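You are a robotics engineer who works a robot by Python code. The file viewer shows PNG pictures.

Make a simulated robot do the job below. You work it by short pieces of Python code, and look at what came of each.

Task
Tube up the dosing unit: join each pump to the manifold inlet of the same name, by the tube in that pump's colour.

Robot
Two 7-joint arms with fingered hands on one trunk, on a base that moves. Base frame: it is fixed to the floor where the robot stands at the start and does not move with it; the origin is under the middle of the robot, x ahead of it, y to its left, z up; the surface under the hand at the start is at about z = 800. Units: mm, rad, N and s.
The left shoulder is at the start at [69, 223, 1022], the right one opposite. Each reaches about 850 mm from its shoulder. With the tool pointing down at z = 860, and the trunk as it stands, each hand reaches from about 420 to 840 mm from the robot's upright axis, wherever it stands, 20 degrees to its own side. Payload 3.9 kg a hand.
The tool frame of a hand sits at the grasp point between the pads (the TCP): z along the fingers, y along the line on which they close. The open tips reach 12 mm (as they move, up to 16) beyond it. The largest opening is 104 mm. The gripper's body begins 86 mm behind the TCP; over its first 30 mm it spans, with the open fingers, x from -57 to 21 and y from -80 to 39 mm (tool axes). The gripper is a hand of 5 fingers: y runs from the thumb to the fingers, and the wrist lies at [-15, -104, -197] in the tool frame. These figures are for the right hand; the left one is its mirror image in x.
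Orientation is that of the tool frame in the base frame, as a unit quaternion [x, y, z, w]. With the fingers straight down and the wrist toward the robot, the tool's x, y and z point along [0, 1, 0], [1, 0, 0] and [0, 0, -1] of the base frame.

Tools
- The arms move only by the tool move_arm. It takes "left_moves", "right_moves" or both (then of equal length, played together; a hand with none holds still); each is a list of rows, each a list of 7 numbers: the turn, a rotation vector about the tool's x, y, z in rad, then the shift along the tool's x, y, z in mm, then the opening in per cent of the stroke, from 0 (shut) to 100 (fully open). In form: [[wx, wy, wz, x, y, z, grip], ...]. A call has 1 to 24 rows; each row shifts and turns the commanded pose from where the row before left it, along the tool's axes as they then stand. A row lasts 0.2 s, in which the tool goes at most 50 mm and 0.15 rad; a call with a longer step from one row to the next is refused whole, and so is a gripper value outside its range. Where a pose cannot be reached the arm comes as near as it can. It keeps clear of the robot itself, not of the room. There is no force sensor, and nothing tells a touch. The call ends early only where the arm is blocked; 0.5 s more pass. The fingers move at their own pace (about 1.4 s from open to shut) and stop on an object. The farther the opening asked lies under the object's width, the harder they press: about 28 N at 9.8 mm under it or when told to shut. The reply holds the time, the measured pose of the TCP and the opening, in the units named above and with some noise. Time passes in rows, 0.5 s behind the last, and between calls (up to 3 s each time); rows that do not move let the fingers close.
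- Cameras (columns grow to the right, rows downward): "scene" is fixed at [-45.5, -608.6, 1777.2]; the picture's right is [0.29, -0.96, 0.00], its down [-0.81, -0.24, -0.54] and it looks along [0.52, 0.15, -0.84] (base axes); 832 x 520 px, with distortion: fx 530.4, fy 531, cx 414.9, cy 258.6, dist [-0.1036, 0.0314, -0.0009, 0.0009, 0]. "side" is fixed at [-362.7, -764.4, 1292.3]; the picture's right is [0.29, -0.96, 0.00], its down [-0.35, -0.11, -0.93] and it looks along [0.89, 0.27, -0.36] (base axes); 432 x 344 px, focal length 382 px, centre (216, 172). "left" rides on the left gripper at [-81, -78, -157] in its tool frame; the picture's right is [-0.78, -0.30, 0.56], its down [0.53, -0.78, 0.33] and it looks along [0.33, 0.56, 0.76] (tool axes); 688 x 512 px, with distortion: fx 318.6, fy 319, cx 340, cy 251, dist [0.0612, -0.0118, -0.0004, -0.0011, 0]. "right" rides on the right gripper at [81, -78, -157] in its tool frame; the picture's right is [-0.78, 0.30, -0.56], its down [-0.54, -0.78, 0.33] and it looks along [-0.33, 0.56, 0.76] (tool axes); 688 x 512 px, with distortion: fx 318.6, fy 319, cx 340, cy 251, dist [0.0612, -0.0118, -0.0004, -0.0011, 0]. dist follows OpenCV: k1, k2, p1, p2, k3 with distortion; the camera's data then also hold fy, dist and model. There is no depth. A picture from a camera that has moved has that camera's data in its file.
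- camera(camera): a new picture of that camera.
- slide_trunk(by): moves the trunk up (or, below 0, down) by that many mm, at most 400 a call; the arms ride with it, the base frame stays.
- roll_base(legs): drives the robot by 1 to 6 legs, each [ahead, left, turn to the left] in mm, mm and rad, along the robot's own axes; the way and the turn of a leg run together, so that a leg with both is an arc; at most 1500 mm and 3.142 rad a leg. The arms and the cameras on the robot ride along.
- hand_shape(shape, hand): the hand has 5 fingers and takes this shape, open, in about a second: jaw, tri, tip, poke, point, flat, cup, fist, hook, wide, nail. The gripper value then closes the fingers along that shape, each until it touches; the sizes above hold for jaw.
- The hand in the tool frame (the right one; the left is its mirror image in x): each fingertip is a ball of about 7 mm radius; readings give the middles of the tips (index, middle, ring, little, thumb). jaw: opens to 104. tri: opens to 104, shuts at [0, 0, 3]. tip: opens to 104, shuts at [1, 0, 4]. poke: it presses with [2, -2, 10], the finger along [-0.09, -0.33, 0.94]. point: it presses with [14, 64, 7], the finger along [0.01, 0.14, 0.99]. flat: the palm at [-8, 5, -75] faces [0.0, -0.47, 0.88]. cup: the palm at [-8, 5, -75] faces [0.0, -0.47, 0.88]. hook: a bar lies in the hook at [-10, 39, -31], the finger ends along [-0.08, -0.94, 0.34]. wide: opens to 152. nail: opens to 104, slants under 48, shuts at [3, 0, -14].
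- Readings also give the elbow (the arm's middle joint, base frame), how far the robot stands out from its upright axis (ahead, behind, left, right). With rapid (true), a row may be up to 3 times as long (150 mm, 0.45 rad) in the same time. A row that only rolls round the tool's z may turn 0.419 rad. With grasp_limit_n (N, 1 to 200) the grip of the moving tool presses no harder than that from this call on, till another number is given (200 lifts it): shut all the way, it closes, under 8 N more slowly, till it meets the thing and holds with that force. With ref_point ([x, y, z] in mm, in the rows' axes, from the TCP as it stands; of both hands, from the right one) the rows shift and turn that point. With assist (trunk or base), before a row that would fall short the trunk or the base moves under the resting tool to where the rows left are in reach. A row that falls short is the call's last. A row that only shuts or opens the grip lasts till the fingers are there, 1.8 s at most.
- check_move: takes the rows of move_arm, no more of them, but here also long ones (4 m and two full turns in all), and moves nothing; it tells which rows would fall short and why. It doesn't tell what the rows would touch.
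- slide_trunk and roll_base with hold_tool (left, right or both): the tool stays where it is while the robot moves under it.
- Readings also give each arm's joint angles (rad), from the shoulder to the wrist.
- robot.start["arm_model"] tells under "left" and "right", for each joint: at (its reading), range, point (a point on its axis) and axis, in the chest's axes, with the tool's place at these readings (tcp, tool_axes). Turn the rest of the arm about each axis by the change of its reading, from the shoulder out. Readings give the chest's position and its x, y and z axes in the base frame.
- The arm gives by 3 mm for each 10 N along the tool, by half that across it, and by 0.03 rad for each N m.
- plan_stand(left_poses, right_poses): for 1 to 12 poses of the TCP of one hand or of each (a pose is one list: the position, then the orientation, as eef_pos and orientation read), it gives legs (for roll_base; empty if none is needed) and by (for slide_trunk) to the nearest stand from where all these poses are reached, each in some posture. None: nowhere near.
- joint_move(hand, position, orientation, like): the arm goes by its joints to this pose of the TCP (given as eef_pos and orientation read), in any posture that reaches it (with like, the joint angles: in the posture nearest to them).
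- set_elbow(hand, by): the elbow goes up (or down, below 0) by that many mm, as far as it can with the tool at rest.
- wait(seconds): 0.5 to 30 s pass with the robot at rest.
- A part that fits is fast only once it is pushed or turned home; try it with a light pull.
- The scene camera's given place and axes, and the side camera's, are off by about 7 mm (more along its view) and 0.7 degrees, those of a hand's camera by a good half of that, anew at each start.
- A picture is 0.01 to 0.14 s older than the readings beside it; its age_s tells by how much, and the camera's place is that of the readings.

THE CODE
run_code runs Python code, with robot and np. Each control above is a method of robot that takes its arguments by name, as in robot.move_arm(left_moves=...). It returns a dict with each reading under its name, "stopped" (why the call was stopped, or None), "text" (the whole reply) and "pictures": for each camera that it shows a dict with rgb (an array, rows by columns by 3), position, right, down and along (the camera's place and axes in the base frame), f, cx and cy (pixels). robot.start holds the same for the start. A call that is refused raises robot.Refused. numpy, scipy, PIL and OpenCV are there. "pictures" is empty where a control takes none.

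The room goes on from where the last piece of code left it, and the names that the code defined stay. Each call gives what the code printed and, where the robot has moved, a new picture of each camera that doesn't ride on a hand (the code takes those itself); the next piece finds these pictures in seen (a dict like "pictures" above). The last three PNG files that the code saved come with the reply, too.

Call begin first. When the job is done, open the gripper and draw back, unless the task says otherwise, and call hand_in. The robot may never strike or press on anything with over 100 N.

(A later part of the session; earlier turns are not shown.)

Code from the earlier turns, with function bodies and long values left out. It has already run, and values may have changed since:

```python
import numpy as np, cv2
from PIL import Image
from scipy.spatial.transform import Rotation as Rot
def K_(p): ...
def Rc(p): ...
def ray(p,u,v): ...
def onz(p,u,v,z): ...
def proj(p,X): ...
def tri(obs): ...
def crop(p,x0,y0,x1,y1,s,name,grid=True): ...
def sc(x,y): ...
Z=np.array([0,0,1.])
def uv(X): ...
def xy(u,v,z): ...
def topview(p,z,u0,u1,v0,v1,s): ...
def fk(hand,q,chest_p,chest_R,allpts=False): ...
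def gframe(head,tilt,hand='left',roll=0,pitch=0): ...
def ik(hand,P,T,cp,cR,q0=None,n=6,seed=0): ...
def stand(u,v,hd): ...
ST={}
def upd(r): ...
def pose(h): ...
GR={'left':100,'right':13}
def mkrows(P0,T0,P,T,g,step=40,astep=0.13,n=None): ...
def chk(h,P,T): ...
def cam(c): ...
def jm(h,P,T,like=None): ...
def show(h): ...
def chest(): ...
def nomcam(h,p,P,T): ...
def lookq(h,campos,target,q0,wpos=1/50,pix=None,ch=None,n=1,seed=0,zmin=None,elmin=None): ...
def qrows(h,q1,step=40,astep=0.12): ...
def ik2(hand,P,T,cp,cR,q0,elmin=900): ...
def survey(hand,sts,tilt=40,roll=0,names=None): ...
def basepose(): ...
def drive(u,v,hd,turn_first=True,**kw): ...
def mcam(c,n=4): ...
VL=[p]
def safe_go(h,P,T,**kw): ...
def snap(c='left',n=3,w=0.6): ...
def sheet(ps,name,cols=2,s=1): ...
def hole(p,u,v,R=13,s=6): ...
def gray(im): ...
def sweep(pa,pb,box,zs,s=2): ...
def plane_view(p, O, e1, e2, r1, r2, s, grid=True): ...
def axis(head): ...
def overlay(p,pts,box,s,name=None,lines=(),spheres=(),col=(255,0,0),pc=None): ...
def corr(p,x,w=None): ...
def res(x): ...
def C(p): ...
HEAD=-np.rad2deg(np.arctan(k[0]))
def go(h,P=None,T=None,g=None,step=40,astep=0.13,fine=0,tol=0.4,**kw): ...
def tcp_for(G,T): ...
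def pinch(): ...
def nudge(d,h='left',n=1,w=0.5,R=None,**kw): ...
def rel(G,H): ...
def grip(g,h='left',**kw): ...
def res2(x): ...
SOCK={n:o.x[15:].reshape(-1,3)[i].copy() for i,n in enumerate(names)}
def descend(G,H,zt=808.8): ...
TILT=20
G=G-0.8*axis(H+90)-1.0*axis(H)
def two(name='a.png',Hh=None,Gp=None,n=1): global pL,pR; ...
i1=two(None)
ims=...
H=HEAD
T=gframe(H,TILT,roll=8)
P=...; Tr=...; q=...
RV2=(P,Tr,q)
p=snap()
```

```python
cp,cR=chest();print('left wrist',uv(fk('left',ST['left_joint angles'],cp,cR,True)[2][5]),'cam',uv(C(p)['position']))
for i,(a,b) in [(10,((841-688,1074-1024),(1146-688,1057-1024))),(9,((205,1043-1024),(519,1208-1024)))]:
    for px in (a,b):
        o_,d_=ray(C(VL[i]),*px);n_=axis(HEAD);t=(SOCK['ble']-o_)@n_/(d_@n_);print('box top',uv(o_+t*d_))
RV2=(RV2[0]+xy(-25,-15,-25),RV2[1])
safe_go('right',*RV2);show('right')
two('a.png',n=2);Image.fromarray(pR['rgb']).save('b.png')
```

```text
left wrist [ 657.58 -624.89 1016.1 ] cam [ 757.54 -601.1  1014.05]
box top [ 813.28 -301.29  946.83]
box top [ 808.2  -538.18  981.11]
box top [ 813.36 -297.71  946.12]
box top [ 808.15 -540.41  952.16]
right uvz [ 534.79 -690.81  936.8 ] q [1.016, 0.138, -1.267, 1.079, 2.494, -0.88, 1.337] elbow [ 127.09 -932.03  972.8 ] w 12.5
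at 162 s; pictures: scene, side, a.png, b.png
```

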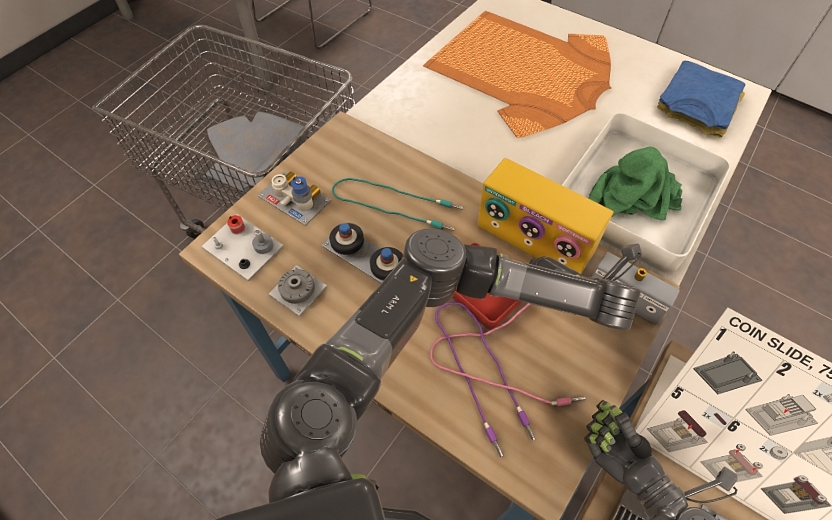

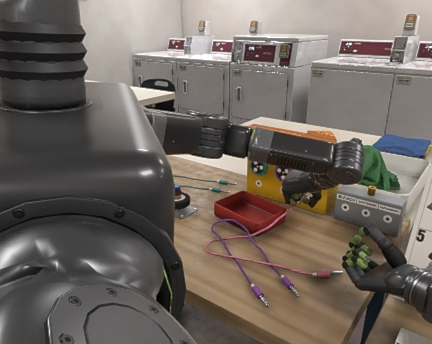

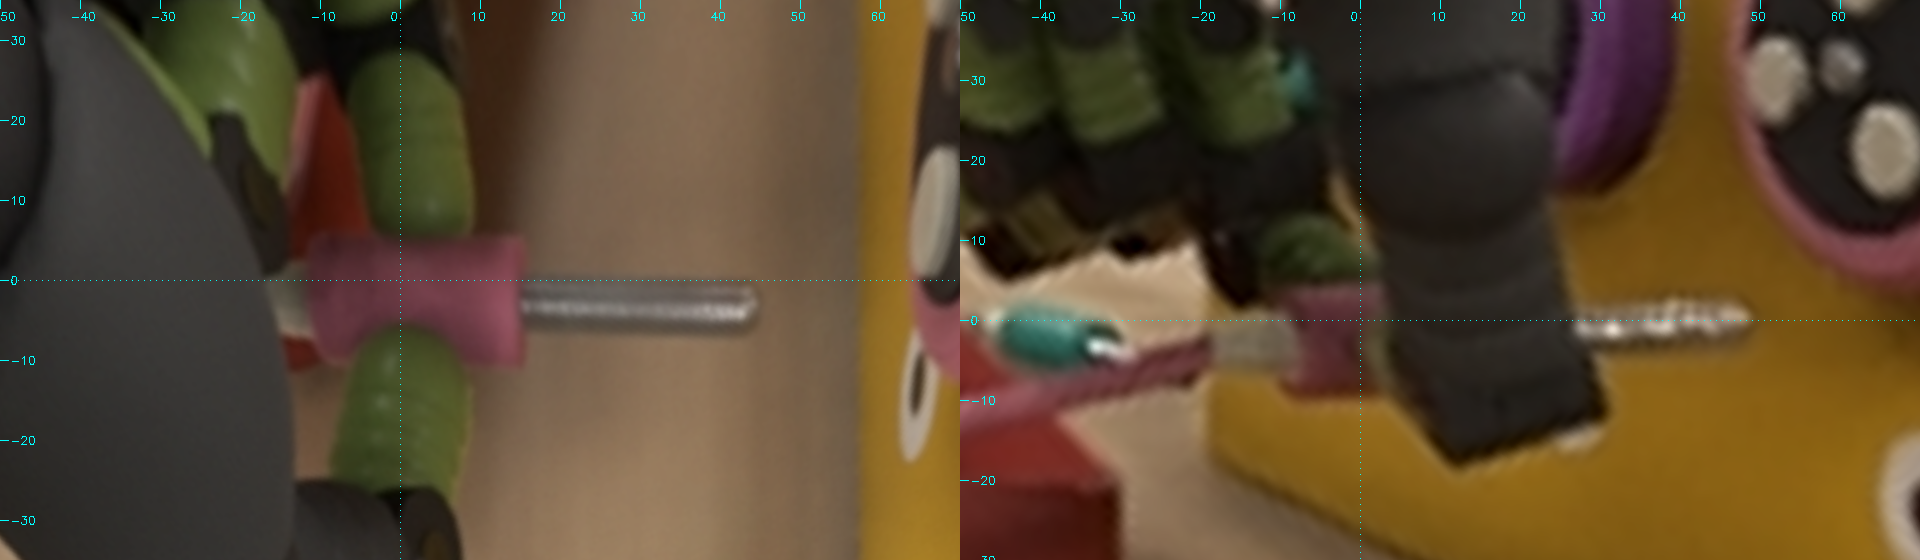

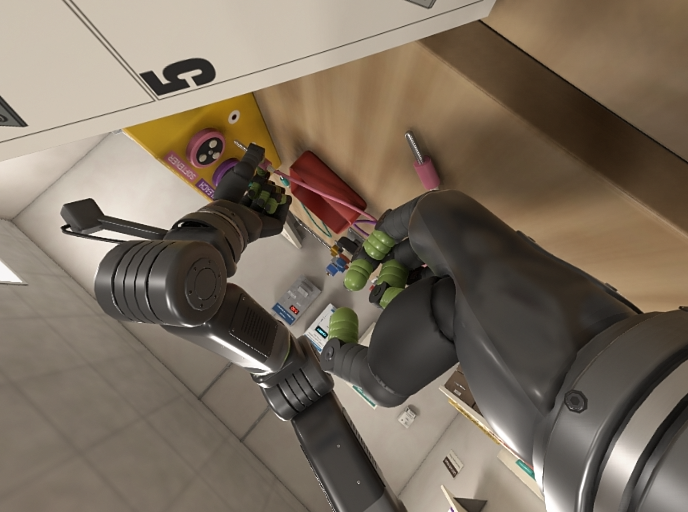

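```python
def reg(p,socks,verbose=True,px=None):
    c=C(p);ds=[];ims=[]
    for n in socks:
        pr_=proj(c,SOCK[n]);h,ar,im=hole(p,*(pr_ if px is None else px));ims.append(im)
        o_,d_=ray(c,*h);v=SOCK[n]-o_;e=v-(v@d_)*d_;ds.append(e)
        if verbose: print(p['c'],n,'px err',h-pr_,'shift',uv(e),'area',round(ar,1))
    c=dict(c);c['position']=c['position']+np.mean(ds,0);c['thumbs']=ims;return c
cL=reg(pL,['sof','ble']);cR_=reg(pR,['sof']);Gp=pinch()
def views(cL,cR_,Gp,Hh,model=None,r1=(-25,85),s=12,name='a.png',r2=(-15,15)):
    e1,e2=axis(Hh),axis(Hh+90);out=[]
    for c,e in ((cL,e2),(cR_,Z)):
        if c is None: continue
        im=plane_view(c,Gp,e1,e,r1,r2,s);nrm=np.cross(e1,e);o_=np.array(c['position'])
        def f(X):
            d=X-o_;Y=o_+d*((Gp-o_)@nrm)/(d@nrm)-Gp;return (int(round((Y@e1-r1[0])*s)),int(round((r2[1]-Y@e)*s)))
        if model is not None:
            tip,ax=model;sd=np.cross(ax,tip-o_);sd/=np.linalg.norm(sd)
            for sg in (1,-1):
                pts=[tip]+[tip-ax*(3-3*np.cos(t))+sg*sd*3*np.sin(t) for t in (.4,.8,1.2,1.57)]+[tip-ax*28.5+sg*sd*3,tip-ax*28.5+sg*sd*7,tip-ax*55+sg*sd*7]
                cv2.polylines(im,[np.array([f(X) for X in pts],np.int32)],False,(255,0,0),1,cv2.LINE_AA)
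        out.append(im)
    if name: sheet(out,name,cols=1)
    return out
views(cL,cR_,Gp,H);sheet(cL['thumbs']+cR_['thumbs'],'b.png',cols=3)
```

```text
left sof px err [-0.48 -0.32] shift [ 0.17 -0.26 -0.1 ] area 31.6
left ble px err [-0.13  0.44] shift [0.22 0.16 0.23] area 15.7
right sof px err [ 0.64 -0.82] shift [0.05 0.29 1.31] area 16.3
at 162 s; pictures: a.png, b.png
```

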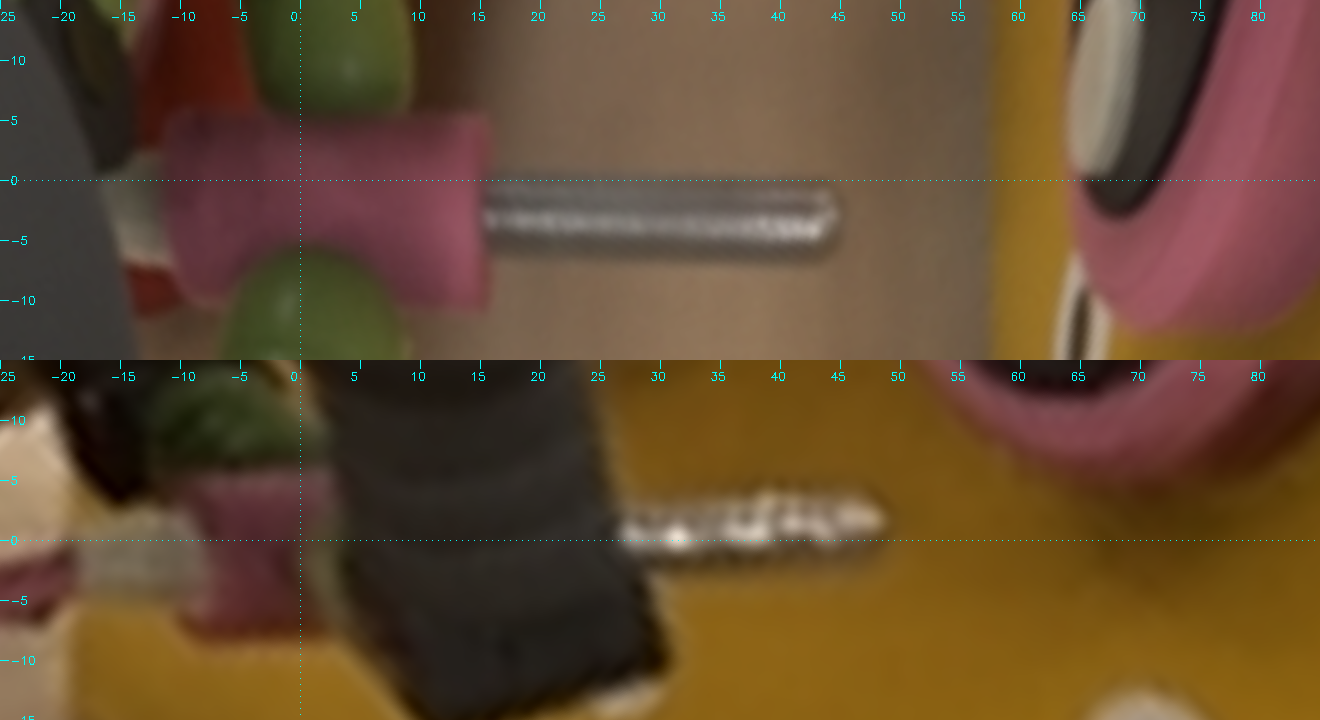

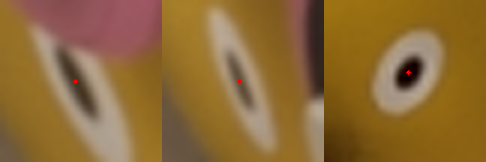

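```python
def solve_axis(cL,cR_,Gp,Hh,Lb,Lt,Rb,Rt):
    e1,e2=axis(Hh),axis(Hh+90);oL,oR=np.array(cL['position']),np.array(cR_['position'])
    l1,l2=[Gp+a*e1+b*e2 for a,b in (Lb,Lt)];r1,r2=[Gp+a*e1+b*Z for a,b in (Rb,Rt)]
    nR=np.cross(r1-oR,r2-oR);f=lambda l:oL+(l-oL)*((oR-oL)@nR)/((l-oL)@nR)
    b,t=f(l1),f(l2);ax=(t-b)/np.linalg.norm(t-b);return t,ax
def sethand(tip,ax):
    global TIP,AX
    P,T=pose('left');TIP=T.T@(tip-P);AX=T.T@ax;print('TIP',TIP,'AX',np.round(AX,3).tolist())
def plug():
    P,T=pose('left');return P+T@TIP,T@AX
def state(n):
    t,a=plug();d=t-SOCK[n];e1,e2=axis(HEAD),axis(HEAD+90)
    return np.array([d@e1,d@e2,d[2],np.rad2deg(np.arctan2(a@e2,a@e1)),np.rad2deg(np.arcsin(a[2]))])
tip,ax=solve_axis(cL,cR_,Gp,H,(2,-2.5),(45,-3.7),(-4,-1.3),(45,0.65));sethand(tip,ax);print(state('sof'))
views(cL,cR_,Gp,H,(tip,ax));
```

```text
TIP [-45.89  -4.34  -0.99] AX [-0.958, -0.051, 0.281]
[-26.59  -4.72  24.42  -3.54   3.02]
at 162 s; pictures: a.png
```

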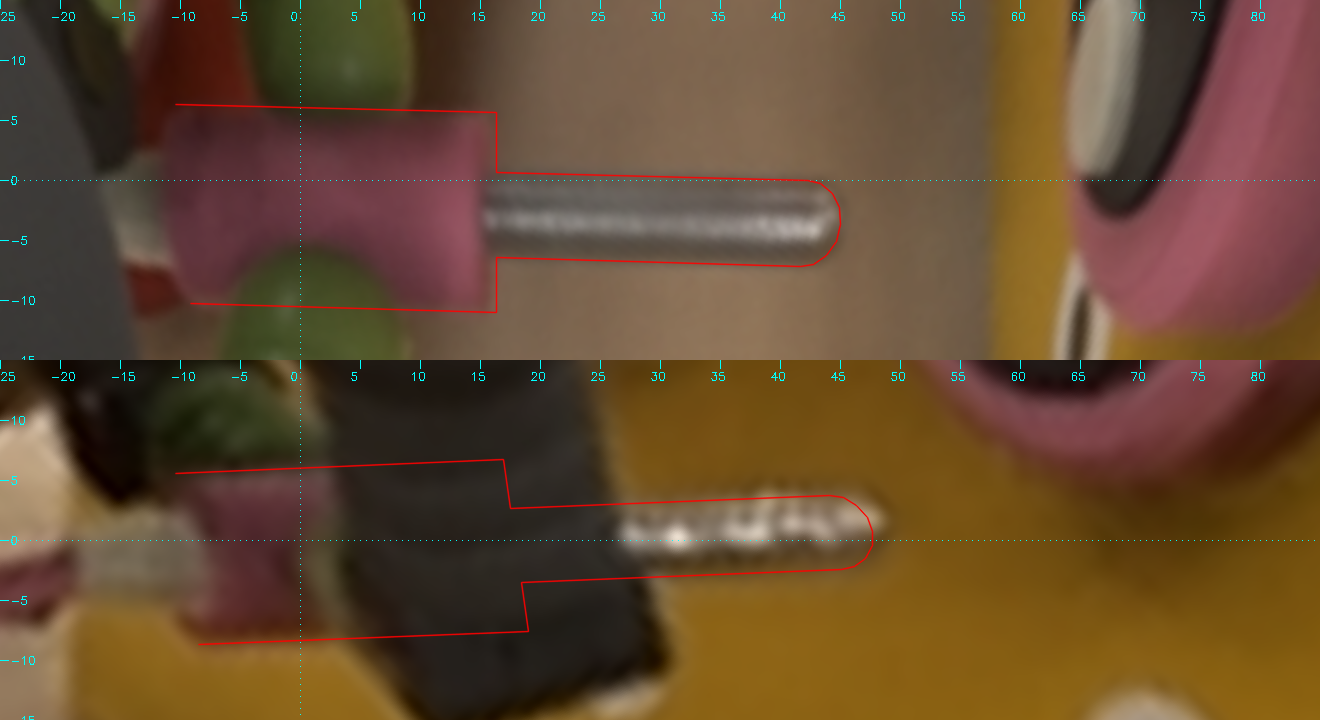

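```python
def servo(n,along,lat=0,up=0,yaw=0,pitch=0,it=5,tol=0.5,step=12,quiet=False):
    e1,e2=axis(HEAD),axis(HEAD+90);tgt=SOCK[n]+along*e1+lat*e2+up*Z
    ad=axis(HEAD+yaw)*np.cos(np.deg2rad(pitch))+Z*np.sin(np.deg2rad(pitch))
    for i in range(it):
        t,a=plug();P,T=pose('left');err=tgt-t;w=np.cross(a,ad)
        if i and np.hypot(err@e2,err[2])<tol and abs(err@e1)<1.5 and np.linalg.norm(w)<0.015: break
        g=1 if np.linalg.norm(err)>3 else 0.6
        if np.linalg.norm(w)<0.01: w=w*0
        T1=Rot.from_rotvec(w).as_matrix()@T;P1=t+g*err-T1@TIP
        r=upd(robot.move_arm(left_moves=mkrows(P,T,P1,T1,GR['left'],step=step,astep=.06)));upd(robot.wait(seconds=.5))
        if not quiet: print('  servo',state(n))
        if r.get('stopped'): break
servo('sof',-6,pitch=-0.5);show('left')
def look(n,name='a.png',right=True,lsock=None,r1=(-60,25),s=14):
    global pL,pR,cL,cR_
    pL=snap(w=0,n=2);cL=C(pL) if not lsock else reg(pL,lsock);cR_=None
    if right: pR=snap('right',w=0,n=2);cR_=C(pR) if right is True else reg(pR,right)
    if right is True and 'RSH' in globals(): cR_['position']=cR_['position']+RSH
    return views(cL,cR_,SOCK[n],HEAD,plug(),r1=r1,s=s,name=name)
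RSH=xy(0.05,0.29,1.31)
look('sof');
```

```text
servo [-4.37  0.67  0.53  0.22 -0.55]
  servo [-6.03  0.29  0.63  0.22 -0.55]
  servo [-6.    0.19  0.73  0.22 -0.55]
  servo [-6.09  0.16  0.63  0.22 -0.55]
  servo [-6.08 -0.47  0.43  0.22 -0.55]
left uvz [ 758.9  -498.65  828.9 ] q [1.237, 0.717, -1.36, 1.086, 0.71, -1.955, 2.637] elbow [ 521.92 -385.04 1058.5 ] w 7.7
at 167 s; pictures: scene, side, a.png
```

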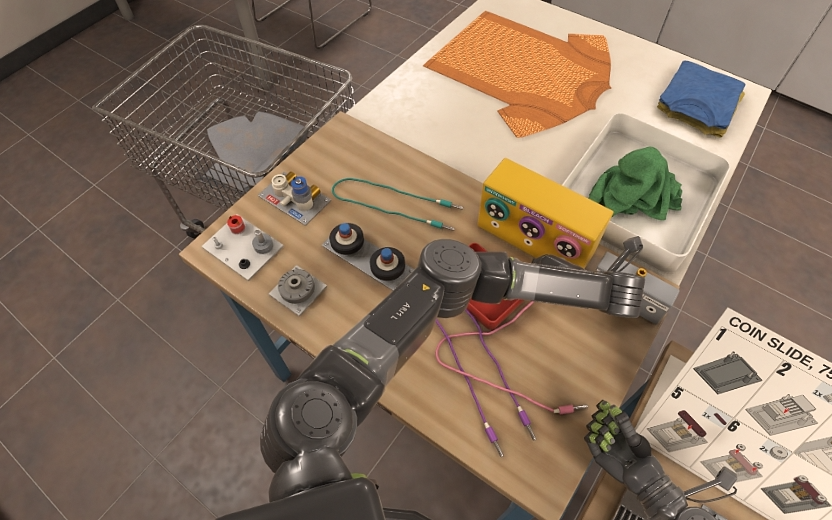

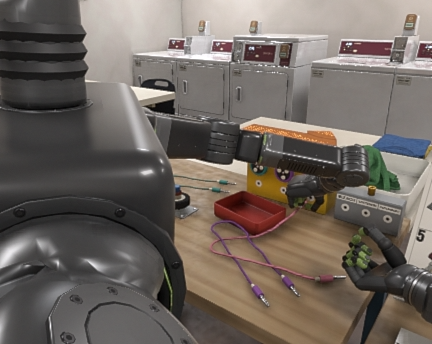

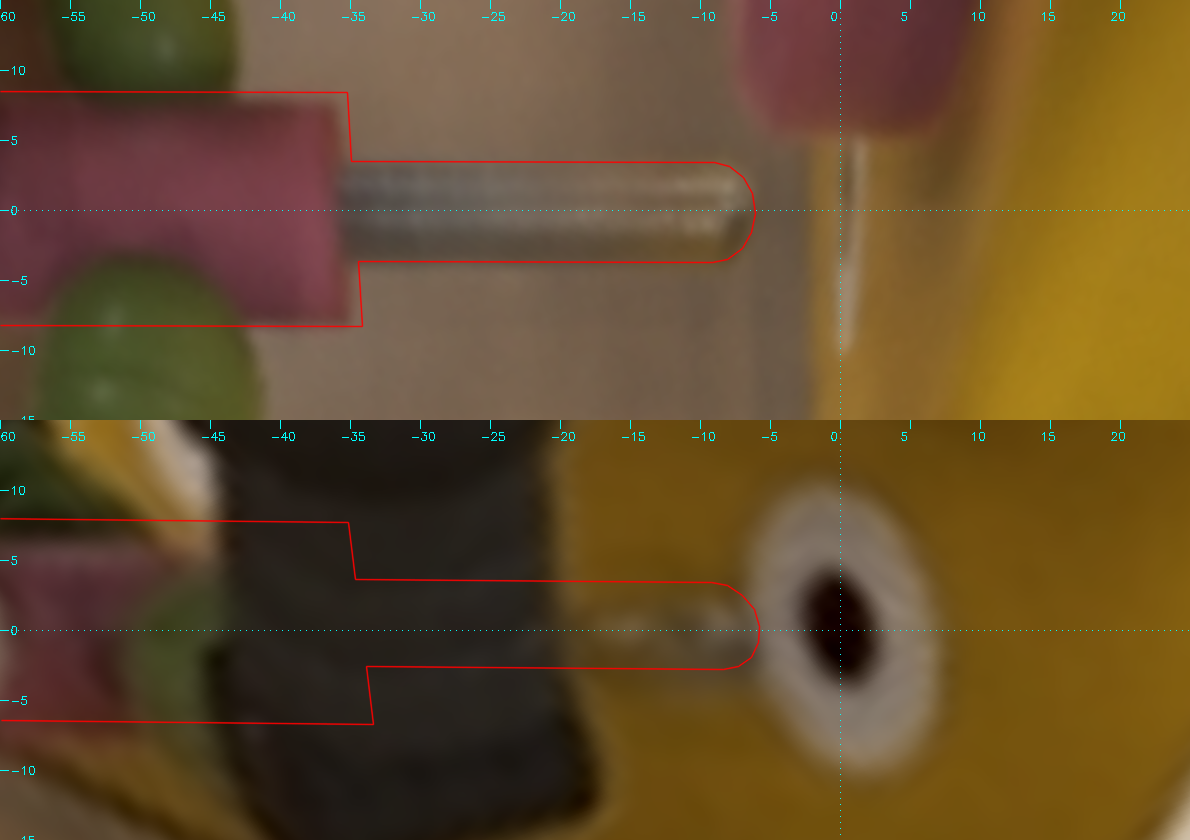

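```python
def feed(n,to,lat=0,up=0,stp=4,gain=0.5,w=0):
    e1,e2=axis(HEAD),axis(HEAD+90)
    for i in range(15):
        s=state(n)
        if s[0]>to-0.8: break
        d=min(stp,to-s[0]);r=nudge(d*e1+gain*((lat-s[1])*e2+(up-s[2])*Z),w=w);s2=state(n)
        print('  feed',s2,ST['left_grip_width'],ST['left_fingertips'][0],ST['left_fingertips'][4])
        if r.get('stopped') or (d>=2.5 and s2[0]-s[0]<0.3*d): print('  resisted');break
feed('sof',7,lat=-0.5,up=1.1)
look('sof');
```

```text
feed [-2.56  0.36 -0.07  0.22 -0.55] 7.7 [-3.5, 10.5, -14.0] [-3.8, -13.4, -15.4]
  feed [ 0.87 -0.01  0.93  0.22 -0.55] 7.7 [-3.5, 10.5, -14.0] [-3.8, -13.4, -15.4]
  feed [ 6.13 -0.47  0.43  0.22 -0.55] 7.7 [-3.5, 10.5, -14.0] [-3.8, -13.4, -15.4]
  feed [ 6.5  -0.34  1.73  0.22 -0.55] 7.7 [-3.5, 10.5, -14.0] [-3.8, -13.4, -15.4]
at 170 s; pictures: scene, side, a.png
```

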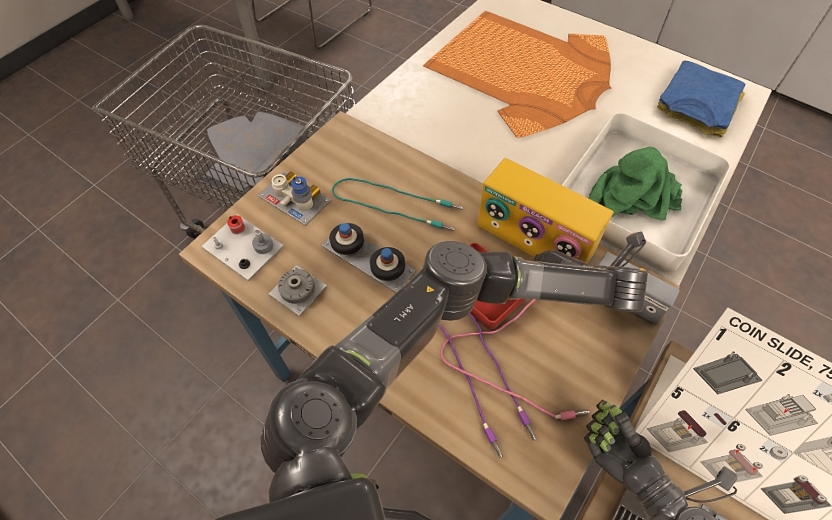

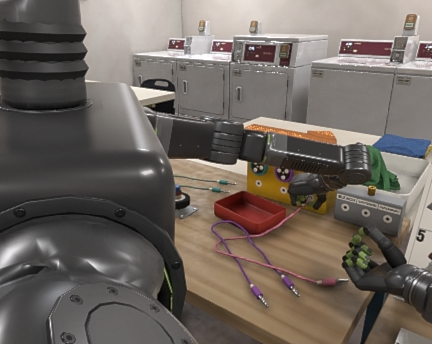

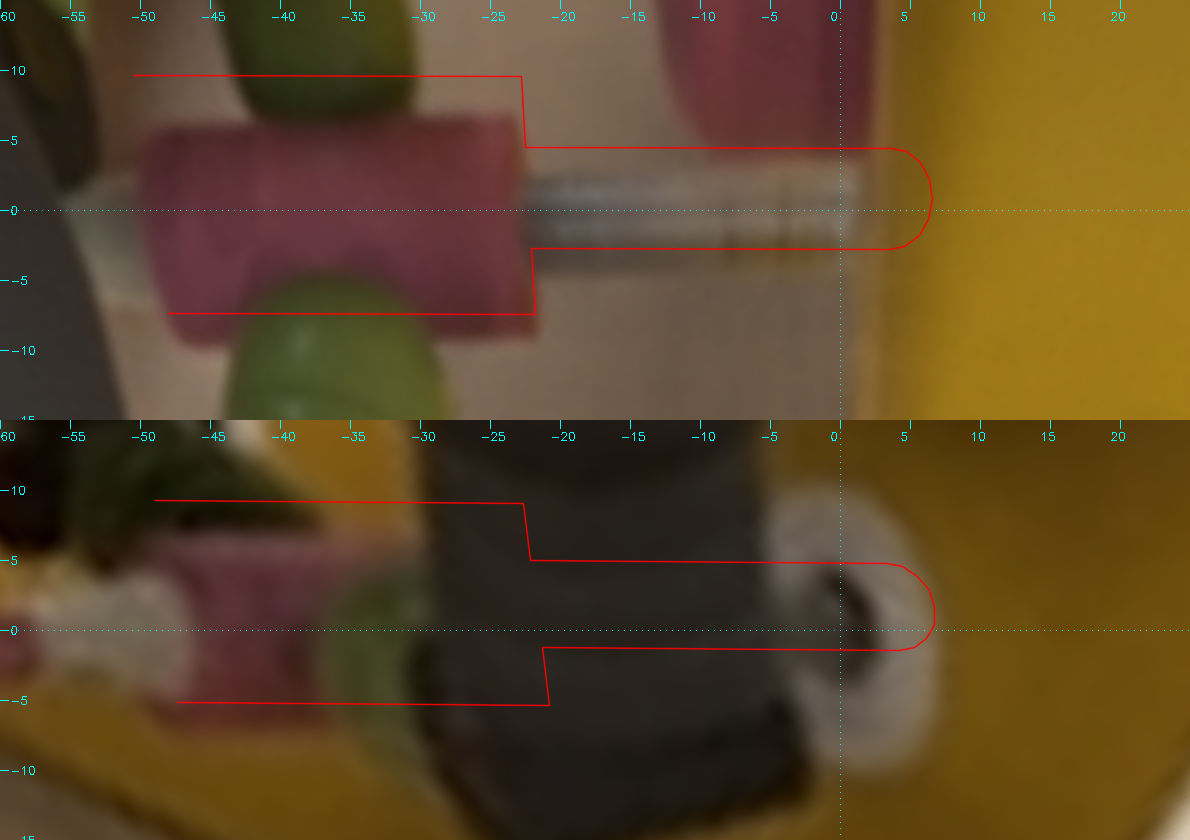

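```python
upd(robot.wait(seconds=.5));print(state('sof'))
feed('sof',26,lat=0,up=0.8,w=0.5)
look('sof');
```

```text
[ 6.57 -0.53  1.73  0.22 -0.55]
  feed [10.33 -1.84  0.93  0.22 -0.55] 7.7 [-3.5, 10.5, -14.0] [-2.5, -13.6, -15.4]
  feed [13.87  1.14  0.5   0.11 -0.45] 7.0 [-4.1, 9.0, -14.3] [-1.7, -13.4, -16.0]
  feed [17.17 -0.57  0.71  0.22 -0.44] 6.8 [-4.1, 9.0, -14.3] [-1.7, -12.8, -15.1]
  feed [21.02  0.18  0.12  0.19 -0.3 ] 6.8 [-4.1, 9.0, -14.3] [-1.7, -12.8, -15.1]
  feed [23.48 -0.42 -0.08  0.11 -0.56] 7.0 [-4.1, 9.0, -14.3] [-1.8, -13.1, -15.2]
  feed [25.67 -0.2   0.3   0.24 -0.57] 6.9 [-4.1, 9.0, -14.3] [-1.8, -13.1, -15.2]
at 178 s; pictures: scene, side, a.png
```

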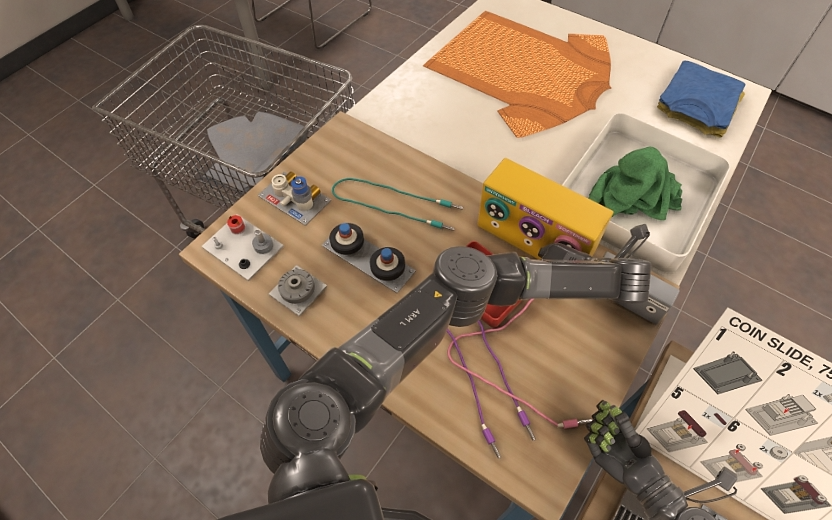

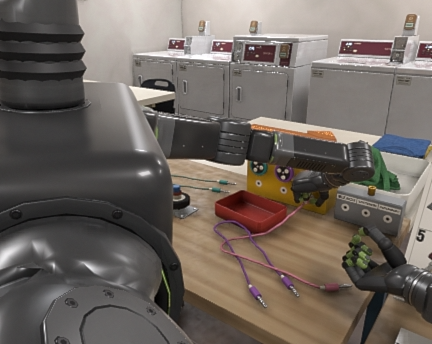

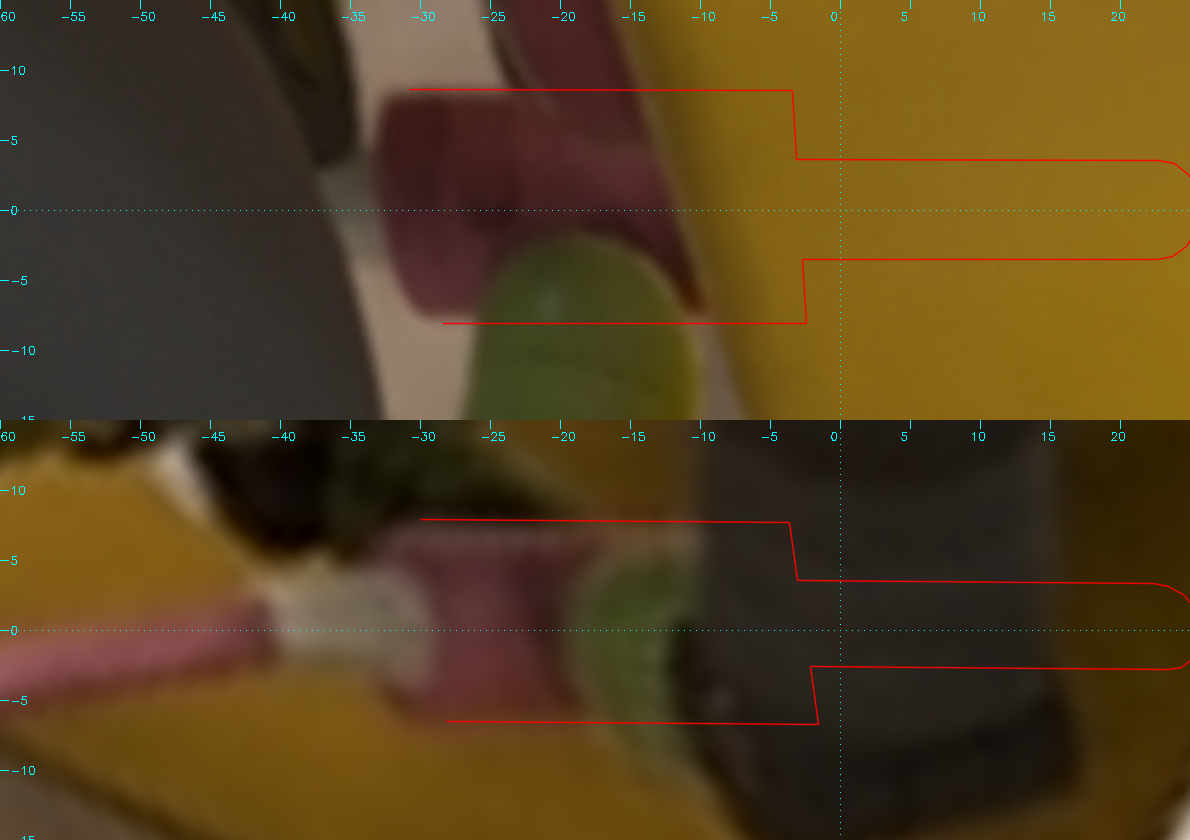

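```python
def push(n,steps,d=2,lat=0,up=0.5,gain=.3):
    e1,e2=axis(HEAD),axis(HEAD+90);stall=0
    for i in range(steps):
        s=state(n);r=nudge(d*e1+gain*((lat-s[1])*e2+(up-s[2])*Z),w=0.5);s2=state(n)
        print('  push',s2,ST['left_grip_width'],ST['left_fingertips'][0],ST['left_fingertips'][4])
        stall=stall+1 if s2[0]-s[0]<0.45*d else 0
        if r.get('stopped') or stall>=2: print('  stalled');break
push('sof',4)
look('sof');
```

```text
push [27.67 -0.45  0.9   0.24 -0.57] 6.6 [-4.1, 9.0, -14.3] [-2.2, -13.2, -14.7]
  push [30.48 -1.87  1.39  0.13 -0.58] 6.6 [-4.1, 9.0, -14.3] [-3.2, -12.4, -14.7]
  push [31.56 -0.73  0.52  0.11 -0.56] 6.8 [-4.1, 9.0, -14.3] [-3.1, -12.5, -14.6]
  push [31.81 -0.02  1.08  0.12 -0.47] 6.8 [-4.1, 9.0, -14.3] [-1.7, -12.7, -15.9]
at 182 s; pictures: scene, side, a.png
```

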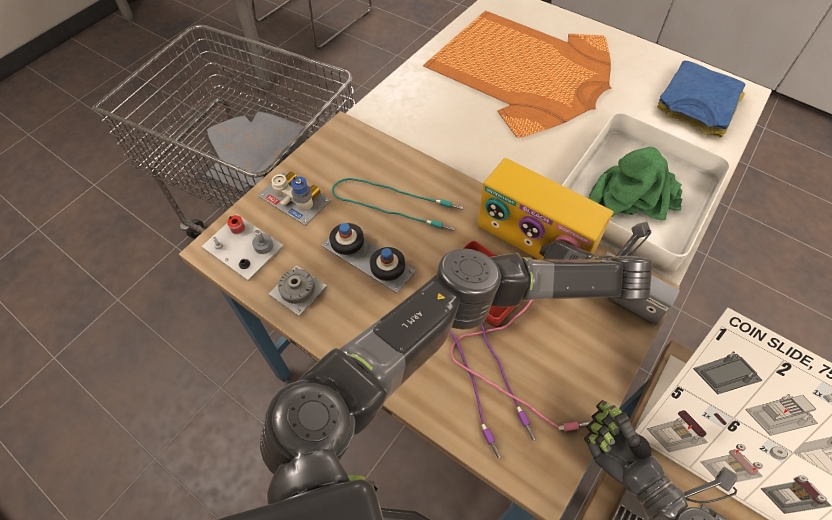

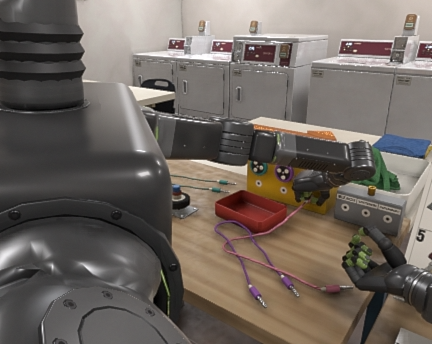

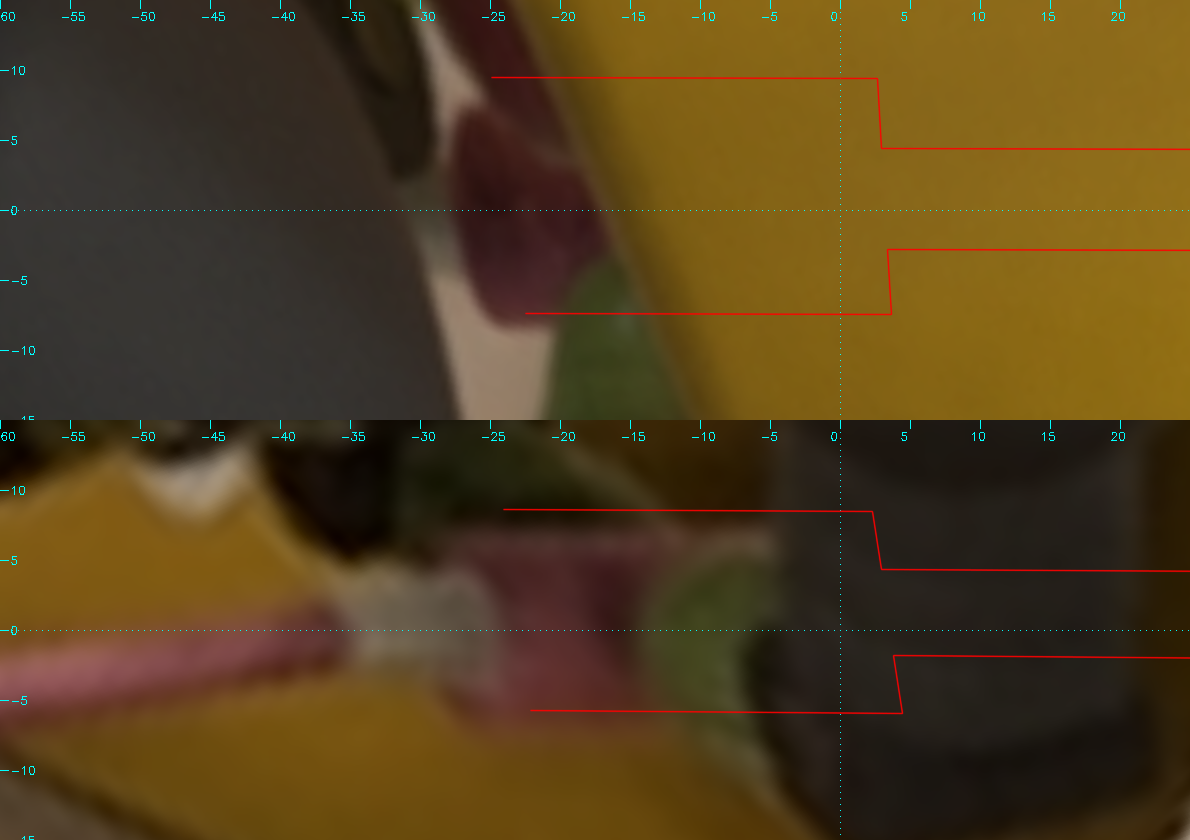

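```python
i0=look('sof',None,r1=(-50,0),s=16)
push('sof',2,d=1.5)
i1=look('sof',None,r1=(-50,0),s=16)
sheet([i0[0],i1[0],i0[1],i1[1]],'a.png')
```

```text
push [32.37  0.07  0.93  0.22 -0.55] 6.9 [-4.1, 9.0, -14.3] [-1.7, -12.7, -15.9]
  push [35.43  0.26  1.11  0.46 -0.43] 7.2 [-2.8, 9.2, -13.6] [0.1, -11.7, -15.7]
at 184 s; pictures: scene, side, a.png
```

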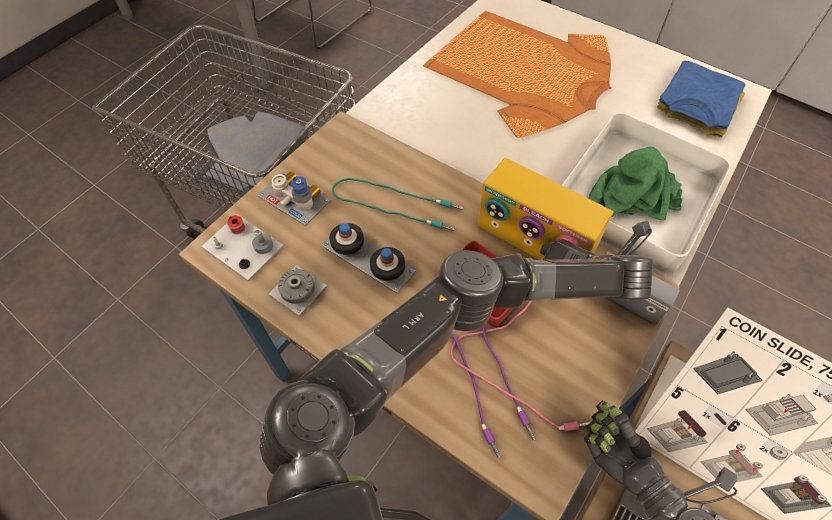

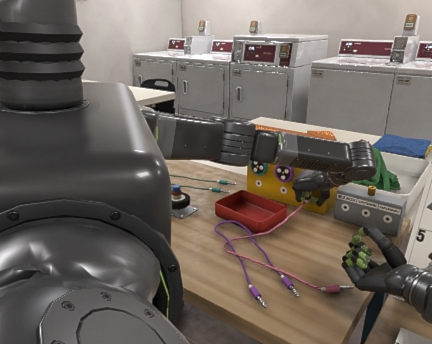

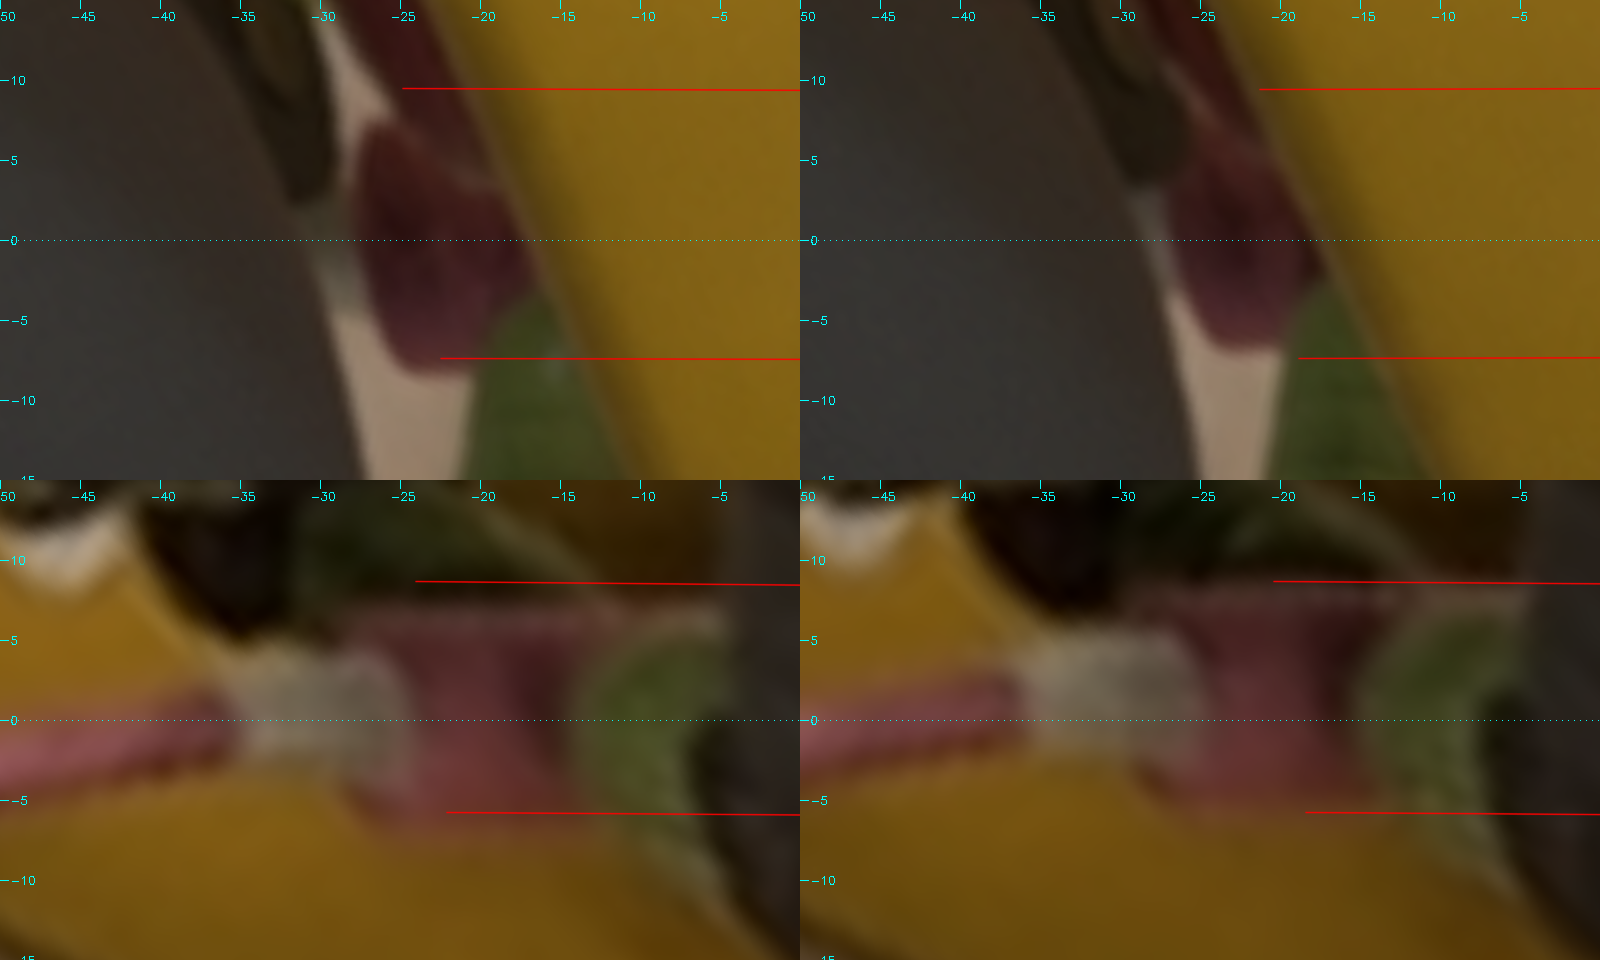

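```python
e1=axis(HEAD);ims=[]
for d in (-5,-2,-1.5):
    nudge(d*e1);print(state('sof'),ST['left_fingertips'][0],ST['left_fingertips'][4]);ims.append(look('sof',None,r1=(-45,-5),s=14))
sheet([i[0] for i in ims]+[i[1] for i in ims],'a.png',cols=3)
```

```text
[34.83 -0.76  0.41  0.19 -0.31] [-4.1, 9.3, -14.5] [-0.8, -13.2, -15.3]
[32.96  0.32  0.43  0.09 -0.43] [-4.1, 9.3, -14.5] [-0.8, -13.2, -15.3]
[32.51  0.37  0.43  0.09 -0.43] [-4.1, 9.3, -14.5] [-0.8, -13.2, -15.3]
at 187 s; pictures: scene, side, a.png
```

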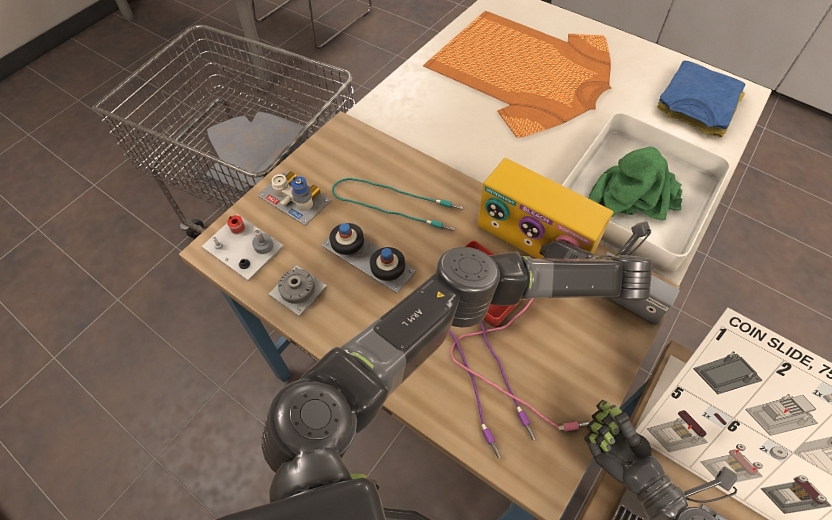

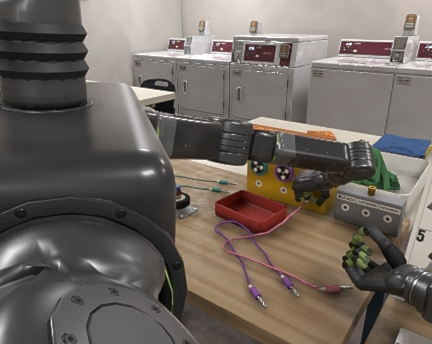

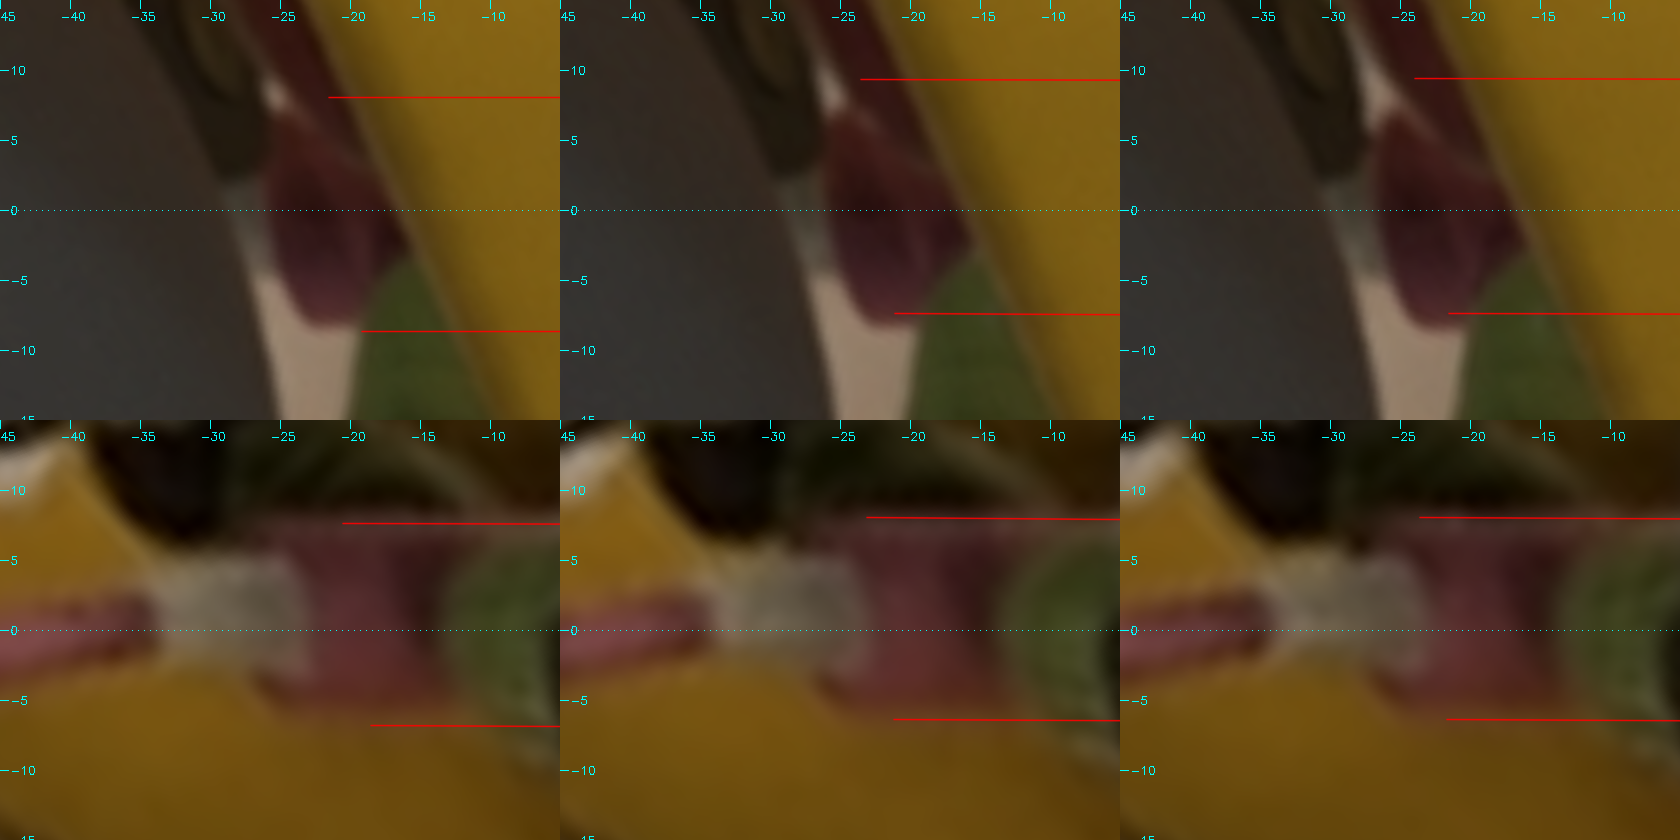

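```python
ims=[]
for d in (-2,5,-2):
    nudge(d*e1);print(state('sof'),ST['left_fingertips'][0],ST['left_fingertips'][4]);ims.append(look('sof',None,r1=(-45,-5),s=14))
sheet([i[0] for i in ims]+[i[1] for i in ims],'a.png',cols=3)
```

```text
[32.01  0.18  1.02  0.07 -0.3 ] [-4.1, 9.3, -14.5] [-2.4, -12.8, -16.3]
[33.99 -0.5   0.7   0.11 -0.45] [-4.1, 9.3, -14.5] [-0.7, -13.2, -16.8]
[33.51 -0.35  0.7   0.11 -0.45] [-4.1, 9.3, -14.5] [-0.7, -13.2, -16.8]
at 190 s; pictures: scene, side, a.png
```

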